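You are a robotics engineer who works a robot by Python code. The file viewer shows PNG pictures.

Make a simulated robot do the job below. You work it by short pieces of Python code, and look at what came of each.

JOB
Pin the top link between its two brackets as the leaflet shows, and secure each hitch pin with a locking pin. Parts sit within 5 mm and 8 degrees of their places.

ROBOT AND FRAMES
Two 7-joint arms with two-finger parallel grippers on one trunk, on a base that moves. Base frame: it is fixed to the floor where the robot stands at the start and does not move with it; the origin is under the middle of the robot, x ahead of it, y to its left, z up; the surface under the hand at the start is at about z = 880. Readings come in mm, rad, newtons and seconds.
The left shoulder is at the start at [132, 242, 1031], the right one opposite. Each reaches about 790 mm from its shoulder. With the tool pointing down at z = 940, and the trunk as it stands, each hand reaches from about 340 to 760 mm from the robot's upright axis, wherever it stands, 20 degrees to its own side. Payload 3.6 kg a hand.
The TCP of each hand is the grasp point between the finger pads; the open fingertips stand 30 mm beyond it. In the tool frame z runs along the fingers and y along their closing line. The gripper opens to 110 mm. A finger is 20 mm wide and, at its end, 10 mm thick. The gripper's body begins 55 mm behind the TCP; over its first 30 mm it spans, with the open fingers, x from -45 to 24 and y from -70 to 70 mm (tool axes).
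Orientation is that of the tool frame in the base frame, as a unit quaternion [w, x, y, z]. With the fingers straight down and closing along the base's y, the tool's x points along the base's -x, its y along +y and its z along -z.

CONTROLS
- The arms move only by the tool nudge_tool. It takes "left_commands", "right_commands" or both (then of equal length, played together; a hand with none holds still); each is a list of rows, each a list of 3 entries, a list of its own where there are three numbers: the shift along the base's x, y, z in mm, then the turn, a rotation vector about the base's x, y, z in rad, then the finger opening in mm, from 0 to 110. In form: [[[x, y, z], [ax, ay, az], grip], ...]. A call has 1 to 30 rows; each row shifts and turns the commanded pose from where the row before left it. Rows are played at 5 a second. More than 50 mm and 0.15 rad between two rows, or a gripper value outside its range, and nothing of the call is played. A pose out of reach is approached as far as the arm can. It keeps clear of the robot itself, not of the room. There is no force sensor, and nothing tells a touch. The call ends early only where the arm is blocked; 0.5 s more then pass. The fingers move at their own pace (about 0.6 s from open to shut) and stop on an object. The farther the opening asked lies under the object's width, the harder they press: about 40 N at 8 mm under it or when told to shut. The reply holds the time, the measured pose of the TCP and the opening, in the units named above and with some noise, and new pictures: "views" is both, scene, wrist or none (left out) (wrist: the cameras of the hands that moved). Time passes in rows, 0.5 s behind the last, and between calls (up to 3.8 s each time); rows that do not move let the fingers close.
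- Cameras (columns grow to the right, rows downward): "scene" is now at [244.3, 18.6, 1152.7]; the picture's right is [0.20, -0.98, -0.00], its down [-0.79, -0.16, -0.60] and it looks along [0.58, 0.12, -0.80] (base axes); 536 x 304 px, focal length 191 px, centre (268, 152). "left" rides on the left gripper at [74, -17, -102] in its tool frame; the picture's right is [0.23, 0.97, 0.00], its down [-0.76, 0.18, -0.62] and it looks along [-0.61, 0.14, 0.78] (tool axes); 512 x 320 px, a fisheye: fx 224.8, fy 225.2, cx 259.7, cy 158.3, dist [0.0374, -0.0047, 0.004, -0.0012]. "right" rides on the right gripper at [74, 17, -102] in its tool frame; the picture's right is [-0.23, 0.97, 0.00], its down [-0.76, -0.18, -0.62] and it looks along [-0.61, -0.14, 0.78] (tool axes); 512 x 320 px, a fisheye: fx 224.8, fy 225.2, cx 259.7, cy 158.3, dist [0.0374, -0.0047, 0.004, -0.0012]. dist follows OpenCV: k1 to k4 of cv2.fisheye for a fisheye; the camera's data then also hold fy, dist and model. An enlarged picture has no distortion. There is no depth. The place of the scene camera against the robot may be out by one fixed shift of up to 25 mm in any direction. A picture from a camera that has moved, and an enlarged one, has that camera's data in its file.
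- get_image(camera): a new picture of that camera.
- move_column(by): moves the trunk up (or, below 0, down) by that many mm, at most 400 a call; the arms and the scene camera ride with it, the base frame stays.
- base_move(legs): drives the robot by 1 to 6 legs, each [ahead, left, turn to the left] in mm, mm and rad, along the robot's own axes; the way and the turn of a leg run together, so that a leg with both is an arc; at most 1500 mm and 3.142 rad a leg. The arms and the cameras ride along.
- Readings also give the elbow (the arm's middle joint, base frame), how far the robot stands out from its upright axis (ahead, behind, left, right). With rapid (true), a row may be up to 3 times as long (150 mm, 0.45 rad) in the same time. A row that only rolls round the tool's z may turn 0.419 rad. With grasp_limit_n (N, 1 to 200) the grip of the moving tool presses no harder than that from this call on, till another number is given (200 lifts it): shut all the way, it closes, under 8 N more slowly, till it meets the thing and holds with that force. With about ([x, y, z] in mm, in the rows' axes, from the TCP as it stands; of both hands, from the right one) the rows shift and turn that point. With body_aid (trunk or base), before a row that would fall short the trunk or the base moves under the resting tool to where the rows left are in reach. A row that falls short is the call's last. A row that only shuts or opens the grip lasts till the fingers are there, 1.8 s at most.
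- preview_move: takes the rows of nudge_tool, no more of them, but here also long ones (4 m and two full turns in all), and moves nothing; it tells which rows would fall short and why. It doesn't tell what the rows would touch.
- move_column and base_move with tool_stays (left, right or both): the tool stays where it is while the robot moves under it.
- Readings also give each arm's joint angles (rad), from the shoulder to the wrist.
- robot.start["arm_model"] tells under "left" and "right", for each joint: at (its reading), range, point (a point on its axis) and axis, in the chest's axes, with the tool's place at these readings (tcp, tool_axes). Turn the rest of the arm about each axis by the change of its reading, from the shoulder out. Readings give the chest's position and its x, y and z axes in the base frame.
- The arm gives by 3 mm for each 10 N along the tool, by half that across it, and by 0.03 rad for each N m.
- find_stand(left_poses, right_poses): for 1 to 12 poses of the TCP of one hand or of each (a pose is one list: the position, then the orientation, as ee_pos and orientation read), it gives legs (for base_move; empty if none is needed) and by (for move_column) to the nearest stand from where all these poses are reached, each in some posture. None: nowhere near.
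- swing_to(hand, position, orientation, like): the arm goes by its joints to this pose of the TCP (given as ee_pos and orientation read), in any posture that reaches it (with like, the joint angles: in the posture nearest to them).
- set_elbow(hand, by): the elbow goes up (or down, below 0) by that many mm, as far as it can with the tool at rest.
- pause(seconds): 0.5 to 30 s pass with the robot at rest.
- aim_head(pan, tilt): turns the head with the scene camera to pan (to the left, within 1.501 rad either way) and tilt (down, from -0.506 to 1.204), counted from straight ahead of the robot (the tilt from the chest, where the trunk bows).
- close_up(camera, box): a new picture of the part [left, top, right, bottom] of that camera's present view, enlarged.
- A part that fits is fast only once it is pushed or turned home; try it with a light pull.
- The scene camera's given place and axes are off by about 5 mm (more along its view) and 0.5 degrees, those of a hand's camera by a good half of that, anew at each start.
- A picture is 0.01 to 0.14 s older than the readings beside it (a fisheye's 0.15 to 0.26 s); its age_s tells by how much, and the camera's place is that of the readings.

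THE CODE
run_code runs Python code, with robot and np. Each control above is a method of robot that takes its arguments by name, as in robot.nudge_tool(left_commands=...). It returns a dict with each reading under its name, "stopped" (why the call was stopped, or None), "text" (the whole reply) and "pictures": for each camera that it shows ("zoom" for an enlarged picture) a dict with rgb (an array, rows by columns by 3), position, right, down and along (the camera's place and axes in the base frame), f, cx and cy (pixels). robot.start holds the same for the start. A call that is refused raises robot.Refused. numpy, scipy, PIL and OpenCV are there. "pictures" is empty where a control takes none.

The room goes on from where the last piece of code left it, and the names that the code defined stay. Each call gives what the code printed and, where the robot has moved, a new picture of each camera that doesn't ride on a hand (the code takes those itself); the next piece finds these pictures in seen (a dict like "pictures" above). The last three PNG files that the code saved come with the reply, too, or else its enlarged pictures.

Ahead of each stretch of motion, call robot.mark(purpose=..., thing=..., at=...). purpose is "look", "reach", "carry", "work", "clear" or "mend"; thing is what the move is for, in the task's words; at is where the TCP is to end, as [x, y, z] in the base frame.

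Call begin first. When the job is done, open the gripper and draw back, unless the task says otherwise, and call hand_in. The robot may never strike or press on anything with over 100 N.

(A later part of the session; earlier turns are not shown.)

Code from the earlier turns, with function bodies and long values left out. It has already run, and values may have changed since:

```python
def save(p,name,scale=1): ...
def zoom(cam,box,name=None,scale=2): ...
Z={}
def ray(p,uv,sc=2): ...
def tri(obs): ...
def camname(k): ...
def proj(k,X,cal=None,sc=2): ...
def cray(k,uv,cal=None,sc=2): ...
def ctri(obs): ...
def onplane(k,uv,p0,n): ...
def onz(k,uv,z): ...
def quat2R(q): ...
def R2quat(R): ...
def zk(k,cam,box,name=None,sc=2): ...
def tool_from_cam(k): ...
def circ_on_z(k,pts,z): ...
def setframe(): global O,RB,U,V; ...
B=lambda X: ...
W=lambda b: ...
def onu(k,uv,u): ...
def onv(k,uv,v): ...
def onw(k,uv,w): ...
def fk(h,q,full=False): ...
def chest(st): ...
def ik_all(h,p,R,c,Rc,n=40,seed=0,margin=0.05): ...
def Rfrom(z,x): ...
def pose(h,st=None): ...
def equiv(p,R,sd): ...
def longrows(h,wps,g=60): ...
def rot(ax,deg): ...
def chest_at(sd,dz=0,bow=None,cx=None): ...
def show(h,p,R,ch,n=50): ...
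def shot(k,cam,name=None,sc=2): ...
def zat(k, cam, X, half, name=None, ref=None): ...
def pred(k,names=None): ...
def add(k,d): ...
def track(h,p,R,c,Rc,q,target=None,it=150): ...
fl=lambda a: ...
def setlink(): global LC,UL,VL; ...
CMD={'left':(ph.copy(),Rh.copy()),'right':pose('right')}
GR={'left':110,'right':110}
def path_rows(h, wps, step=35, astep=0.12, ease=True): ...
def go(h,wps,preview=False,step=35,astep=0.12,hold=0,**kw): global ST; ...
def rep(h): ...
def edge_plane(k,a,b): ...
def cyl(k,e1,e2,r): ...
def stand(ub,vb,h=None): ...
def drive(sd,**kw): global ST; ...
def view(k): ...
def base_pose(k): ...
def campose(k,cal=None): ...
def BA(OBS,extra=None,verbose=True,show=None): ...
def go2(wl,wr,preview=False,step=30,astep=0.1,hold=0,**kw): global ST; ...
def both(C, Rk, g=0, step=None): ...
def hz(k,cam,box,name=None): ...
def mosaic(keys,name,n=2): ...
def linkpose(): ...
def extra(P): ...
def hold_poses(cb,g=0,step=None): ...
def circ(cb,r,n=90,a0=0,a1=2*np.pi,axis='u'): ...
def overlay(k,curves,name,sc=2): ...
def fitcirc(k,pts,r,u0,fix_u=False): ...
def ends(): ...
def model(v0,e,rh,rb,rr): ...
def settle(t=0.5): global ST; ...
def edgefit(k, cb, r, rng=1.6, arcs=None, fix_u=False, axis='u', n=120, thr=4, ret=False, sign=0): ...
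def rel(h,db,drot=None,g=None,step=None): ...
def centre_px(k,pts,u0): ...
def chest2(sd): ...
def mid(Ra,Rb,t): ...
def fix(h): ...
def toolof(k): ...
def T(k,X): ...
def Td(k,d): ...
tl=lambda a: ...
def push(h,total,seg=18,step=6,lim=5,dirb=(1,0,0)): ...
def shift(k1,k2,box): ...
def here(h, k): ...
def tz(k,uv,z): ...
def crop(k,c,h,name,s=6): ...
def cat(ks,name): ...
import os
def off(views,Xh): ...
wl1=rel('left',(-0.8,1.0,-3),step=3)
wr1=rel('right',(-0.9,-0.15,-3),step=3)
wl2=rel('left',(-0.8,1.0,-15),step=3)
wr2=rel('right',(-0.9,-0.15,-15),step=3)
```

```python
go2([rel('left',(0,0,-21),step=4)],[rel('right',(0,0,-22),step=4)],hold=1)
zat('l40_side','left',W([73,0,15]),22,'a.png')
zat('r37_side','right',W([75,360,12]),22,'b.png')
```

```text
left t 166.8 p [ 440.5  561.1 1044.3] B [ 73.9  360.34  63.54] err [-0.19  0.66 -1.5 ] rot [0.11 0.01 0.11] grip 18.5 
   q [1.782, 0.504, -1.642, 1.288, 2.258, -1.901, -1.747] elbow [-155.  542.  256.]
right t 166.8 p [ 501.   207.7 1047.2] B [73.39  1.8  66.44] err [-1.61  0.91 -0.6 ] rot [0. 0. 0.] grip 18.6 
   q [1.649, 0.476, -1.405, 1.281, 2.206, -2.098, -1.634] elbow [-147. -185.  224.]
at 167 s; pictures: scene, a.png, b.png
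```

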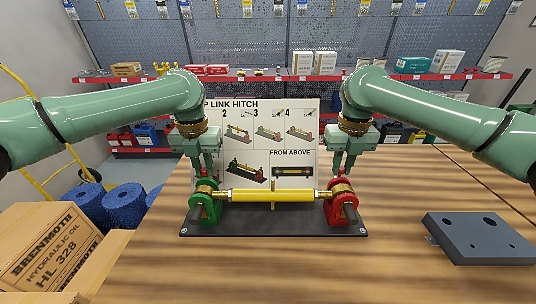

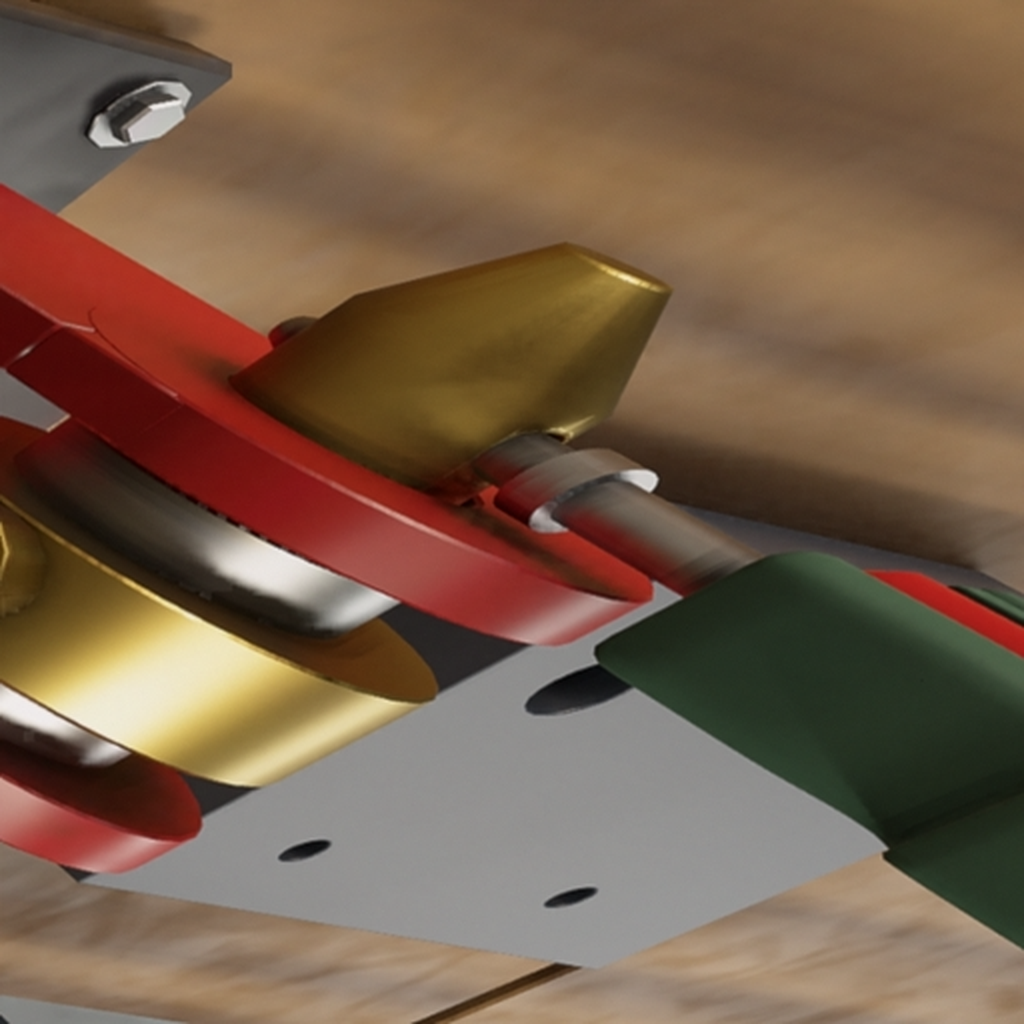

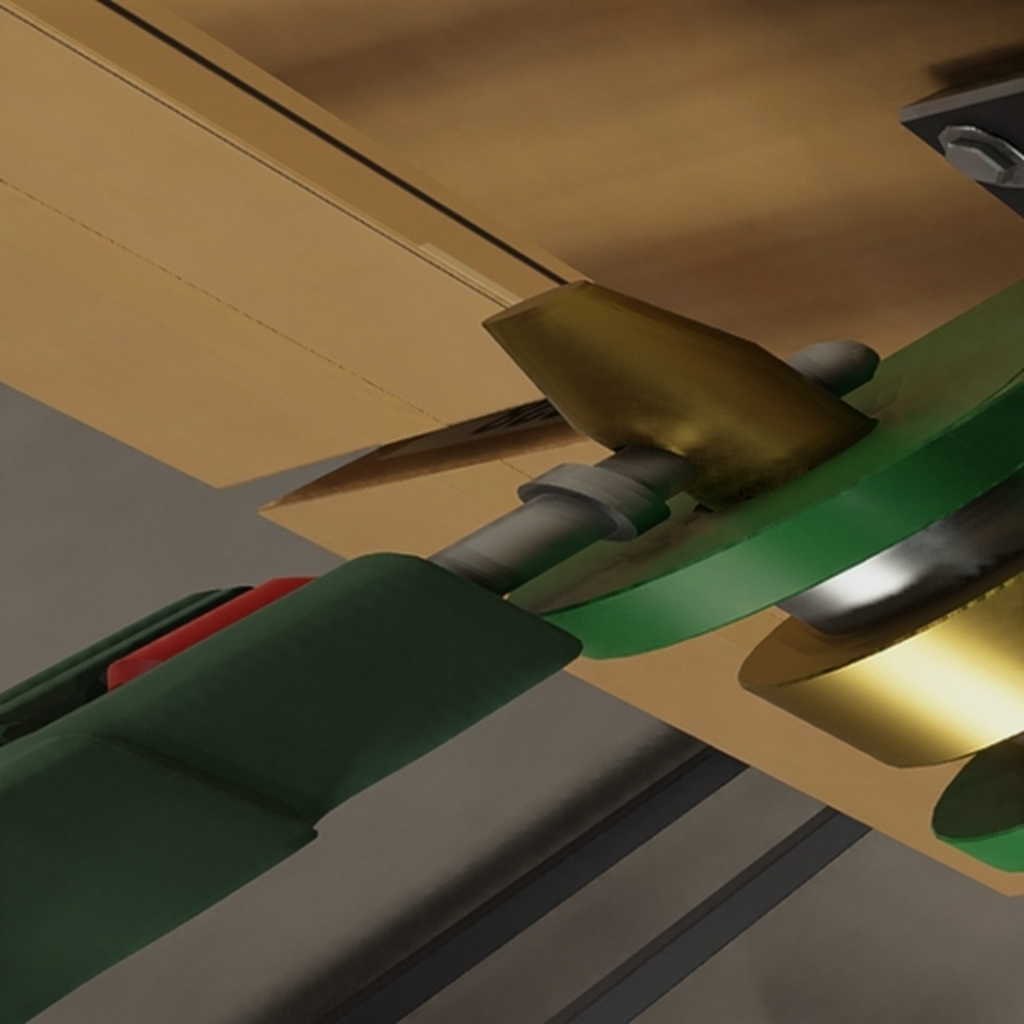

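```python
print('red hole',onv('l40_side',(520,458),1),'collar top',onv('l40_side',(594,501),1),'collar edges',onv('l40_side',(530,523),1),onv('l40_side',(496,503),1),'finger corner',onv('l40_side',(597,655),10))
print('green hole',onv('r37_side',(655,467),361),'collar top',onv('r37_side',(578,512),361),'edges',onv('r37_side',(637,533),361),onv('r37_side',(669,514),361),'finger corner',onv('r37_side',(581,650),352))
a=crop('l40_side',(580,520),170,''); b=crop('r37_side',(600,520),170,'')
a.save('a.png'); b.save('b.png')
```

```text
red hole [72.54  1.    8.89] collar top [72.43  1.   16.94] collar edges [66.64  1.   15.61] [66.63  1.   11.85] finger corner [59.81 10.   34.44]
green hole [ 74.1  361.     6.53] collar top [ 74.   361.    15.62] edges [ 68.21 361.    14.4 ] [ 68.21 361.    10.57] finger corner [ 61.73 352.    32.47]
at 167 s; pictures: a.png, b.png
```

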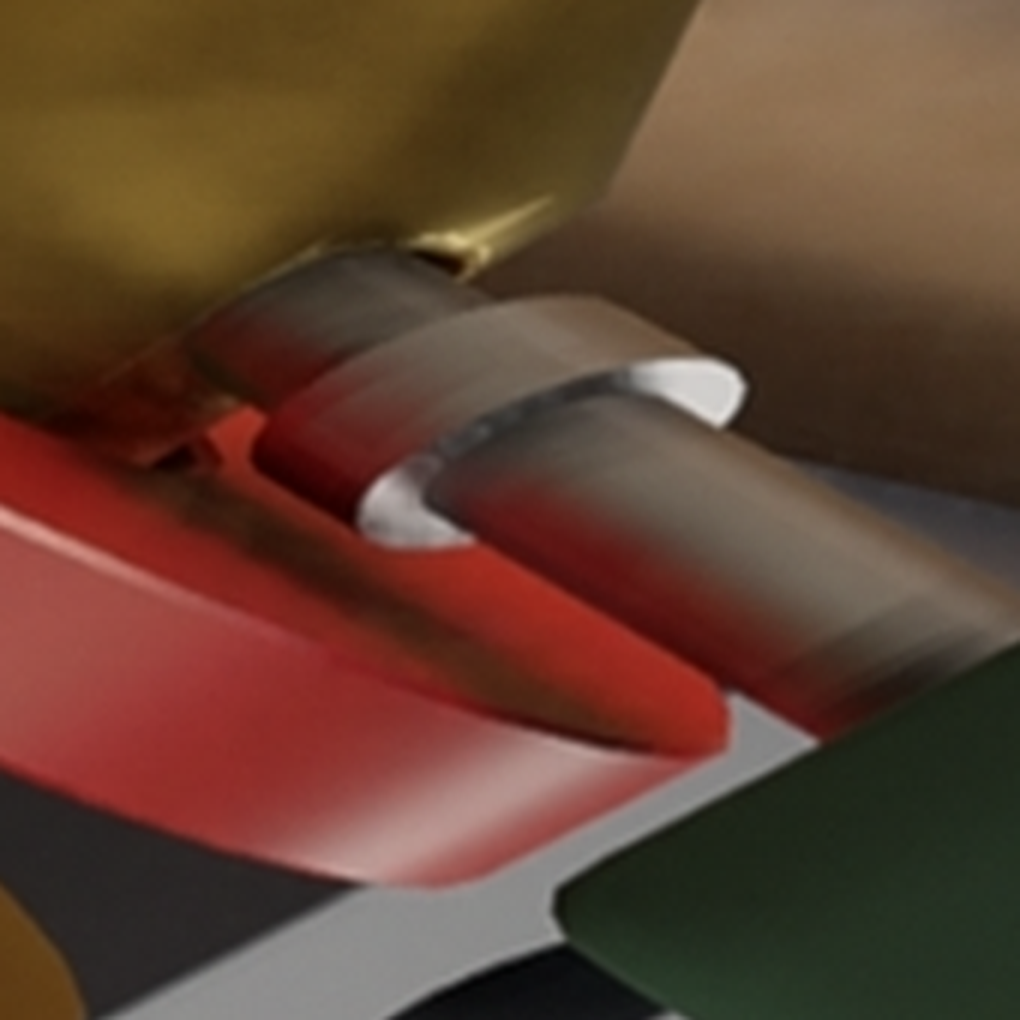

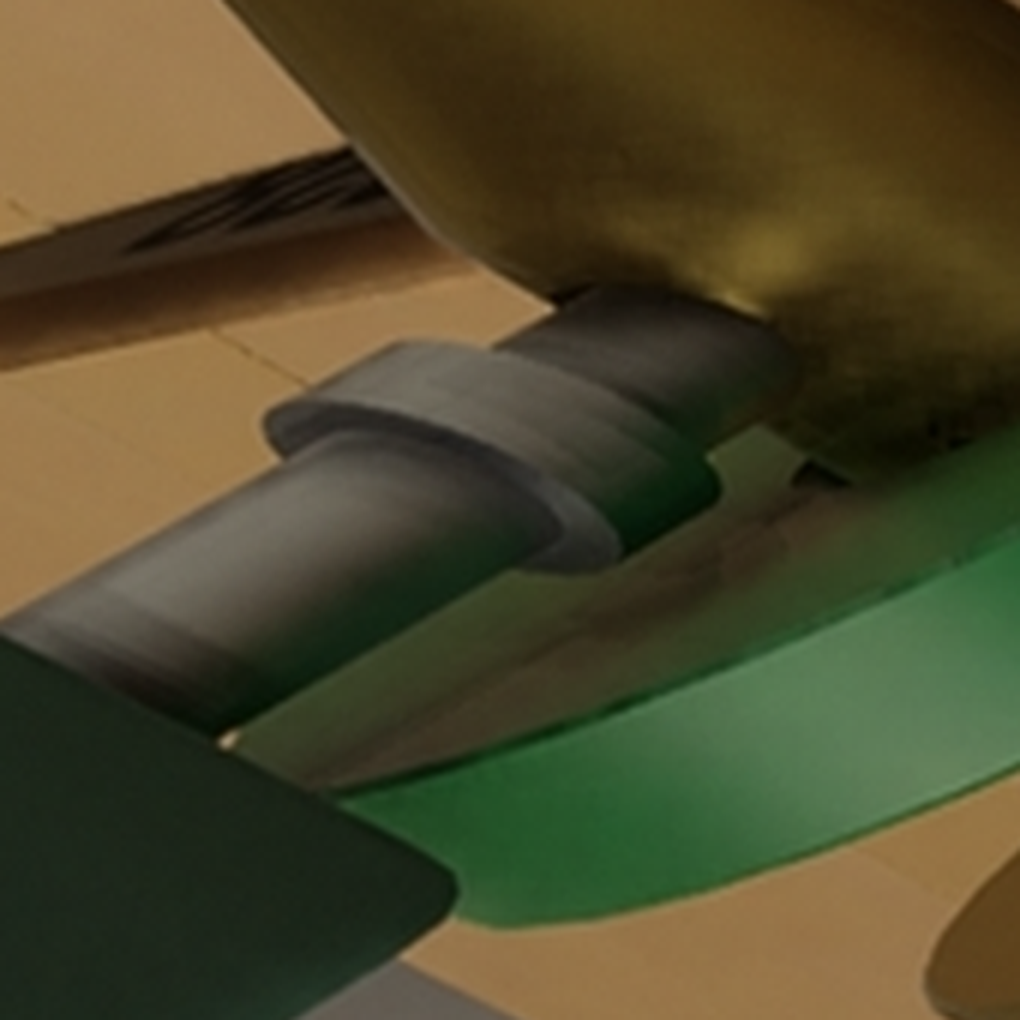

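```python
robot.mark(purpose='work',thing='press the locking pins home',at=fl(CMD['right'][0]+np.array([0,0,-4.])))
go2([rel('left',(0,0,-8.5),step=3)],[rel('right',(0,0,-7.5),step=3)],hold=2)
zat('l41_side','left',W([73,0,15]),22,'a.png')
zat('r38_side','right',W([75,360,12]),22,'b.png')
```

```text
left t 167.9 p [ 441.   561.6 1042.6] B [ 74.48 360.75  61.84] err [0.31 1.16 5.3 ] rot [ 0.03 -0.34  0.23] grip 18.5 
   q [1.772, 0.504, -1.639, 1.29, 2.244, -1.892, -1.751] elbow [-154.  543.  252.]
right t 167.9 p [ 502.9  206.5 1046.2] B [75.06  0.3  65.44] err [ 0.29 -0.29  5.9 ] rot [ 0.02 -0.23 -0.  ] grip 18.6 
   q [1.642, 0.475, -1.4, 1.278, 2.196, -2.091, -1.642] elbow [-146. -183.  219.]
at 168 s; pictures: scene, a.png, b.png
```

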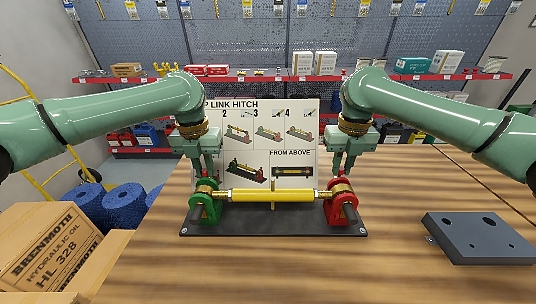

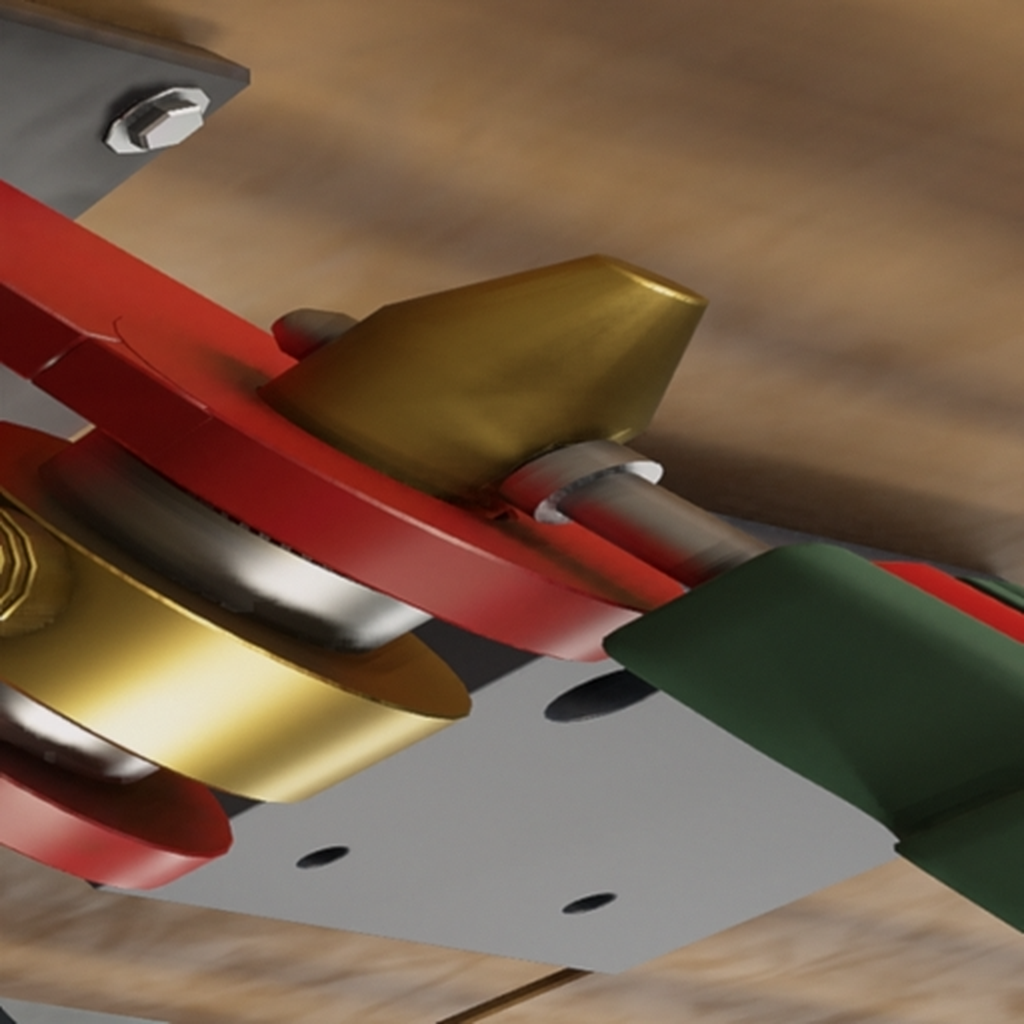

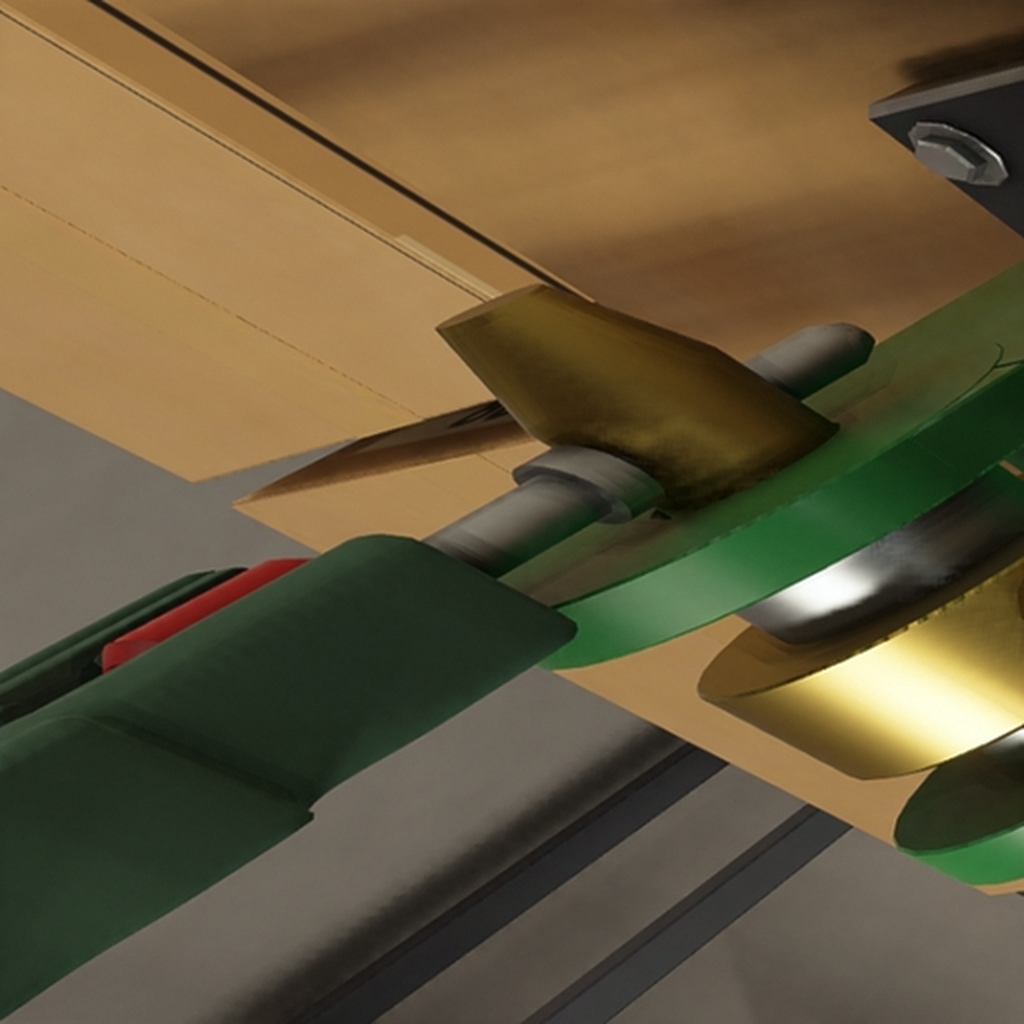

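```python
zat('l42_side','left',W([73,0,12]),10,'a.png')
zat('r39_side','right',W([75,360,9]),10,'b.png')
print('red',onv('l41_side',(598,491),1),onv('l41_side',(704,300),1),' before',onv('l40_side',(594,501),1),onv('l40_side',(668,290),1))
print('green',onv('r38_side',(572,494),361),onv('r38_side',(438,328),361),' before',onv('r37_side',(578,512),361),onv('r37_side',(484,322),361))
```

```text
red [74.51  1.   15.61] [98.33  1.    3.92]  before [72.43  1.   16.94] [96.76  1.    1.51]
green [ 75.32 361.    13.6 ] [ 99.37 361.     4.98]  before [ 74.   361.    15.62] [ 98.69 361.     2.15]
at 168 s; pictures: a.png, b.png
```

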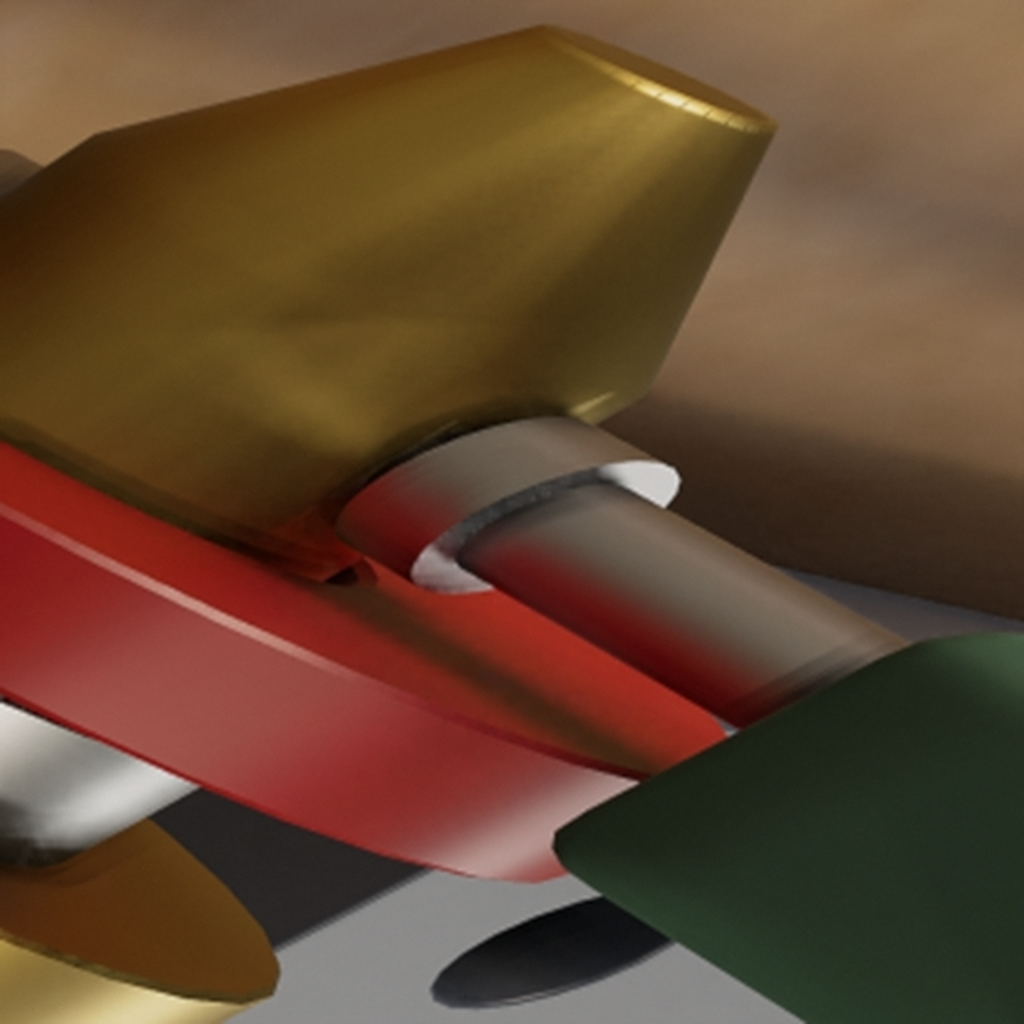

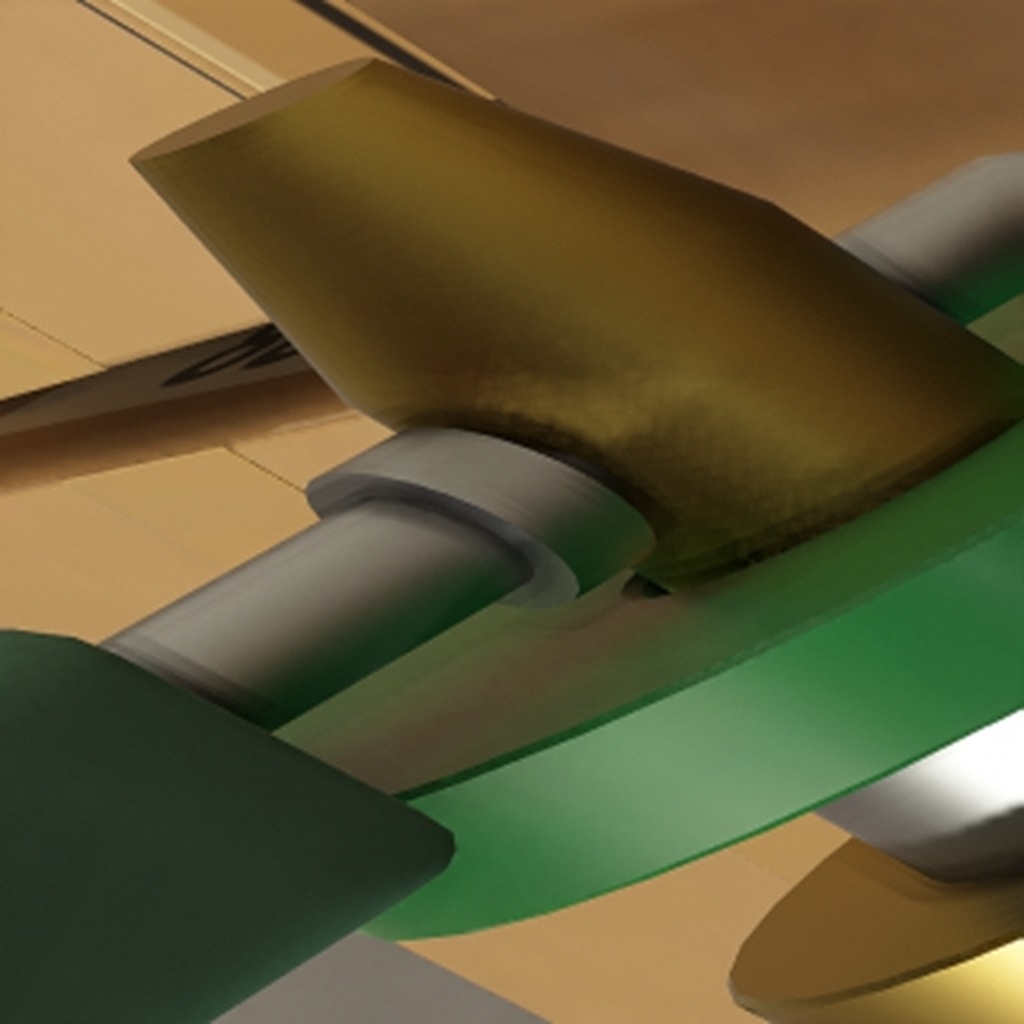

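```python
wl=[rel('left',(0,0,5),step=5),rel('left',(0,0,5),g=0)]
endl=rel('left',(-40,0,135),g=50); endr=rel('right',(-40,0,132),g=50)
robot.mark(purpose='clear',thing='let go of the locking pins and draw back',at=fl(endr[0]))
rl=[[[0,0,2.5],[0,0,0],0.]]*2+[[[0,0,0],[0,0,0],44.]]
rr=[[[0,0,2.6],[0,0,0],0.]]*2+[[[0,0,0],[0,0,0],44.]]
def r_(db,g): return [fl(RB@np.array(db,float)),[0,0,0],float(g)]
up=[r_((0,0,10),46),r_((0,0,22),50),r_((-5,0,30),50),r_((-12,0,30),50),r_((-14,0,25),50),r_((-9,0,13),50)]
ST=robot.nudge_tool(left_commands=rl+up+[r_((0,0,0),50)],right_commands=rr+up+[r_((0,0,0),50)])
print(ST['stopped'])
for h in ('left','right'): CMD[h]=pose(h); GR[h]=50; rep(h)
zat('l43_side','left',W([60,0,10]),36,'a.png')
zat('r40_side','right',W([60,360,10]),36,'b.png')
```

```text
None
left t 170.5 p [ 400.7  555.8 1171.1] B [ 33.78 361.89 190.34] err [0. 0. 0.] rot [0. 0. 0.] grip 50.3 
   q [2.054, 0.548, -1.672, 1.393, 2.59, -2.124, -1.559] elbow [-175.  554.  331.]
right t 170.5 p [ 461.8  199.8 1175.6] B [ 33.42   0.69 194.84] err [0. 0. 0.] rot [0. 0. 0.] grip 50.4 
   q [1.943, 0.525, -1.478, 1.386, 2.588, -2.297, -1.414] elbow [-163. -198.  306.]
at 170 s; pictures: scene, a.png, b.png
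```

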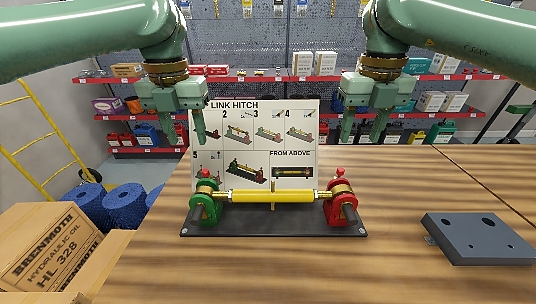

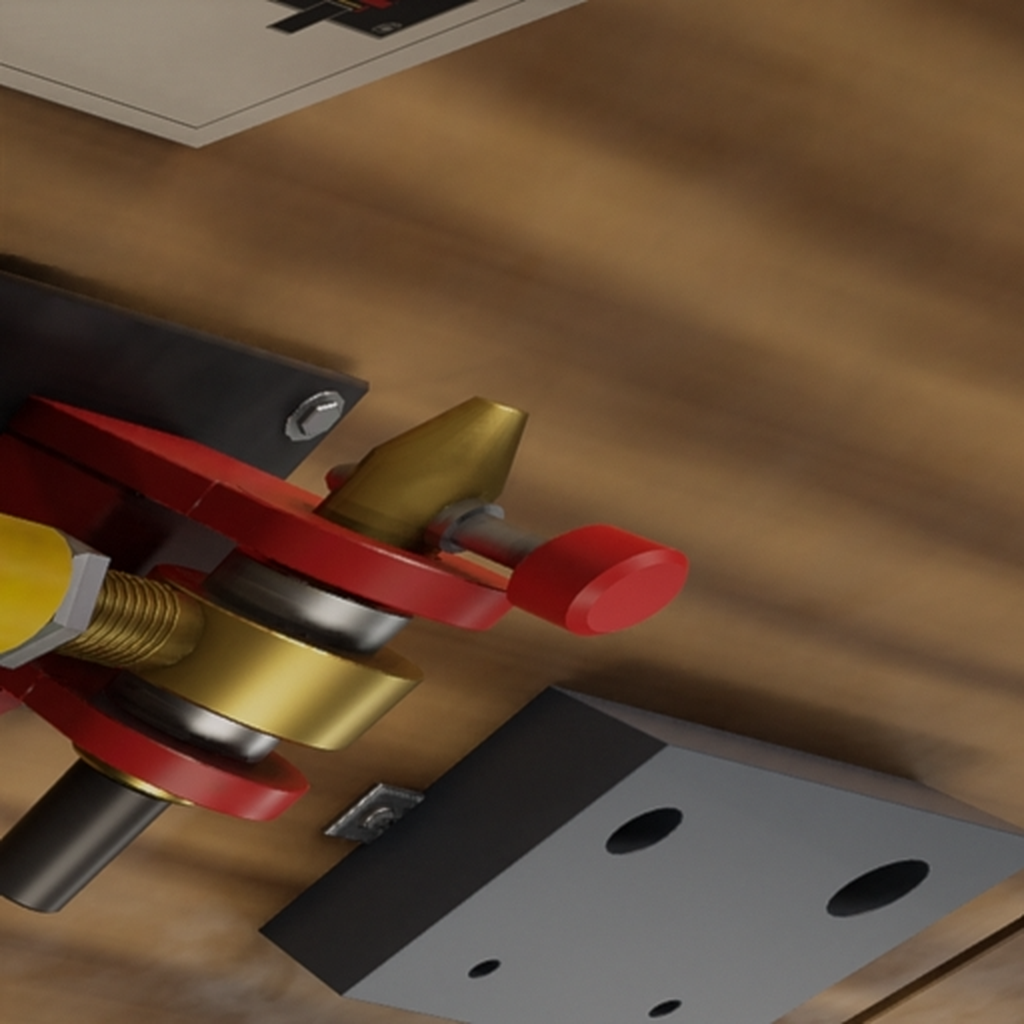

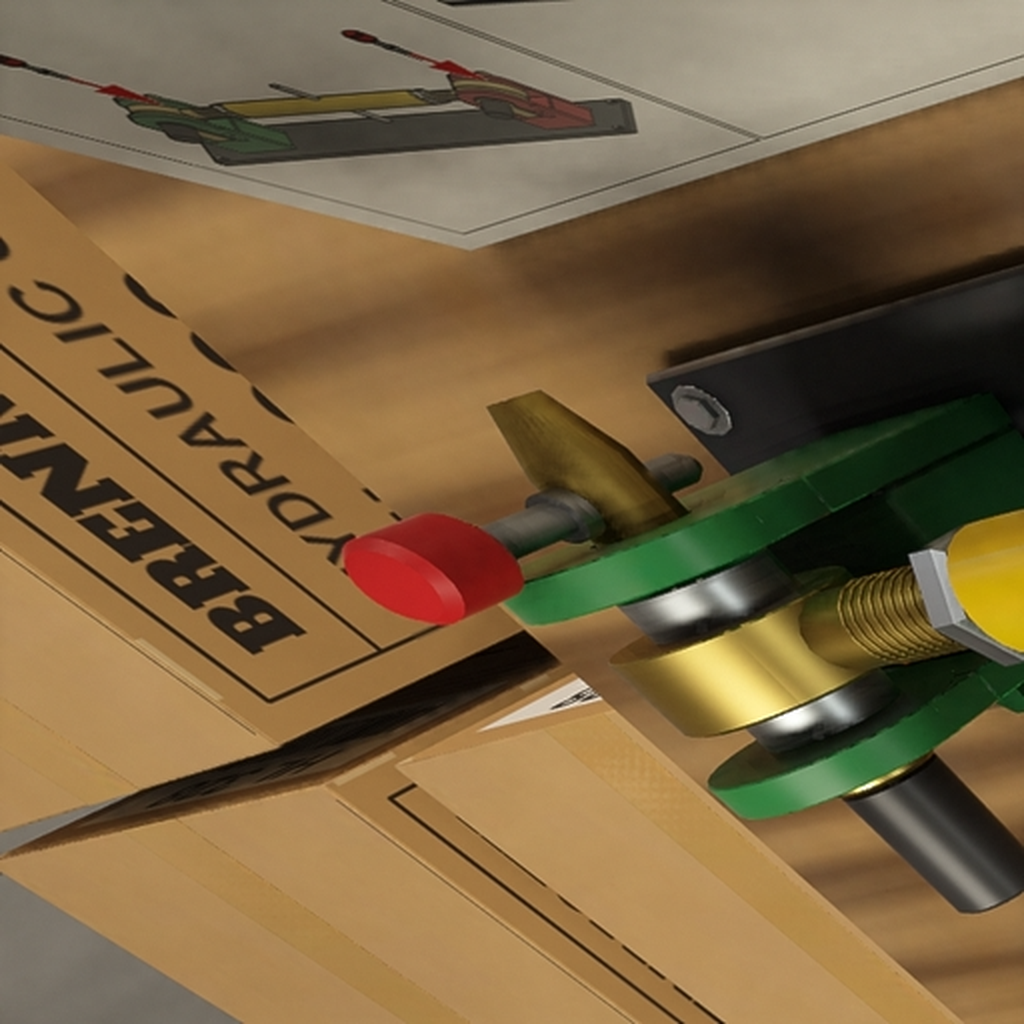

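```python
zk('s36','scene',[170,130,380,249],'a.png')
zat('r41','right',W([35,0,0]),45,'b.png')
zat('l44','left',W([35,360,0]),45,'c.png')
```

```text
at 170 s; pictures: a.png, b.png, c.png
```

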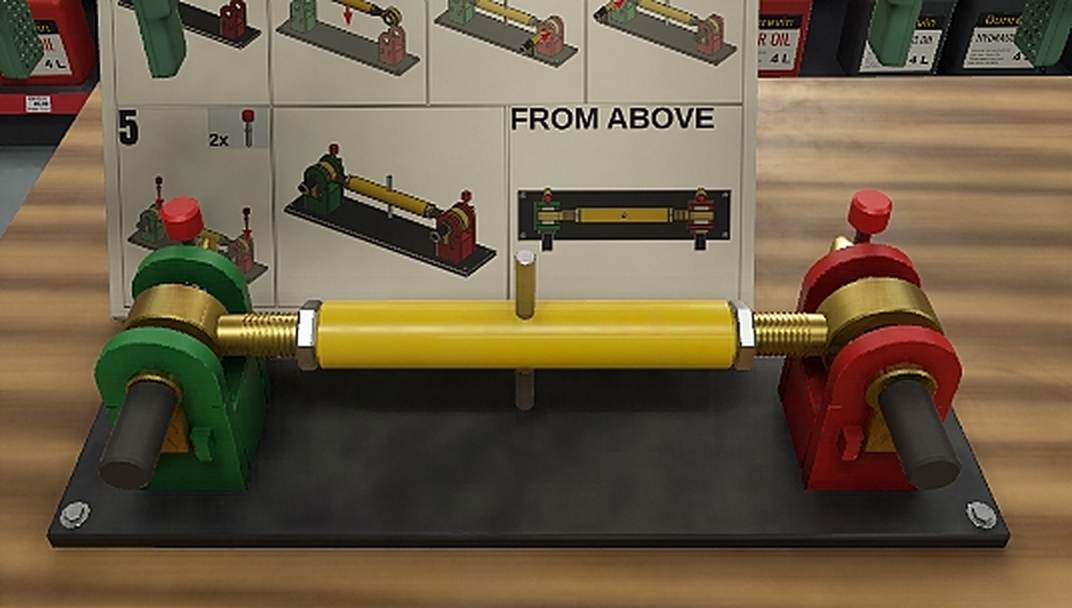

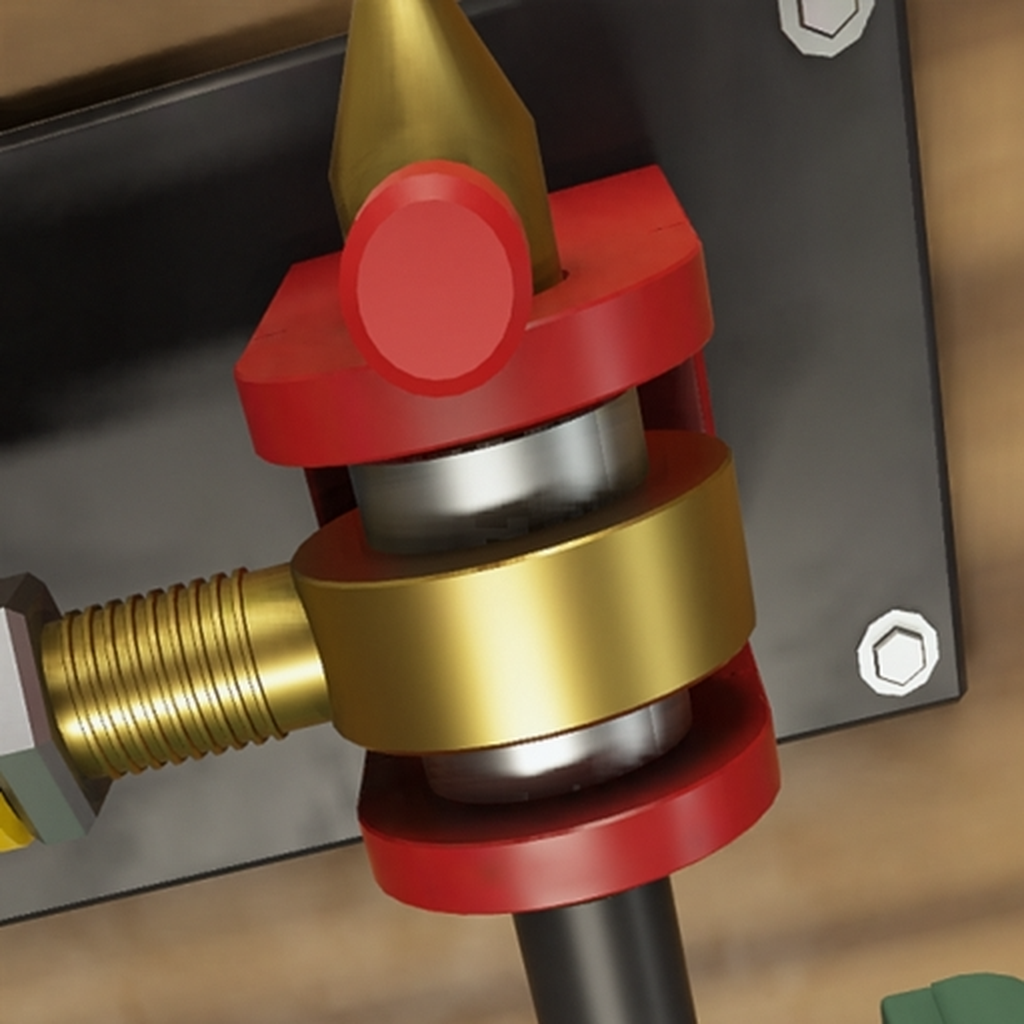

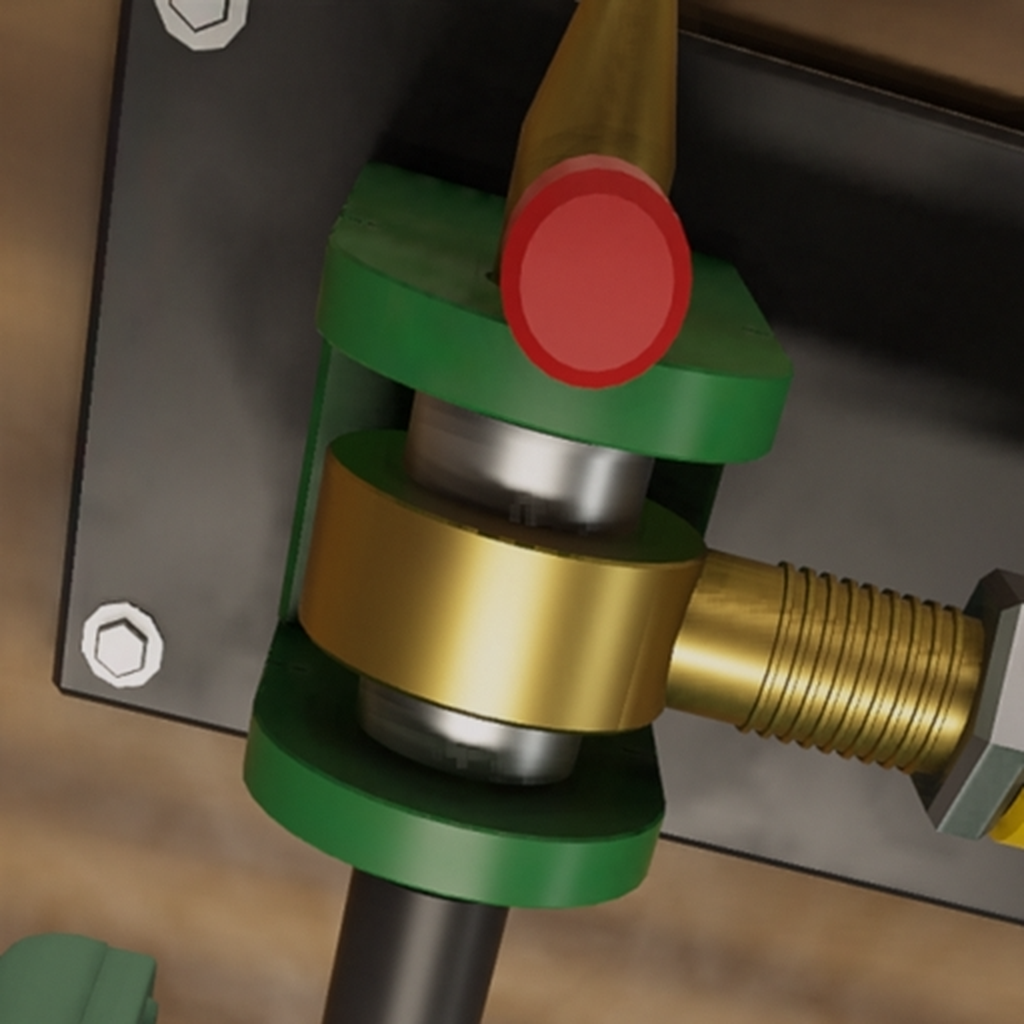

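Request:
hand_in()

```text
Handed in.
```

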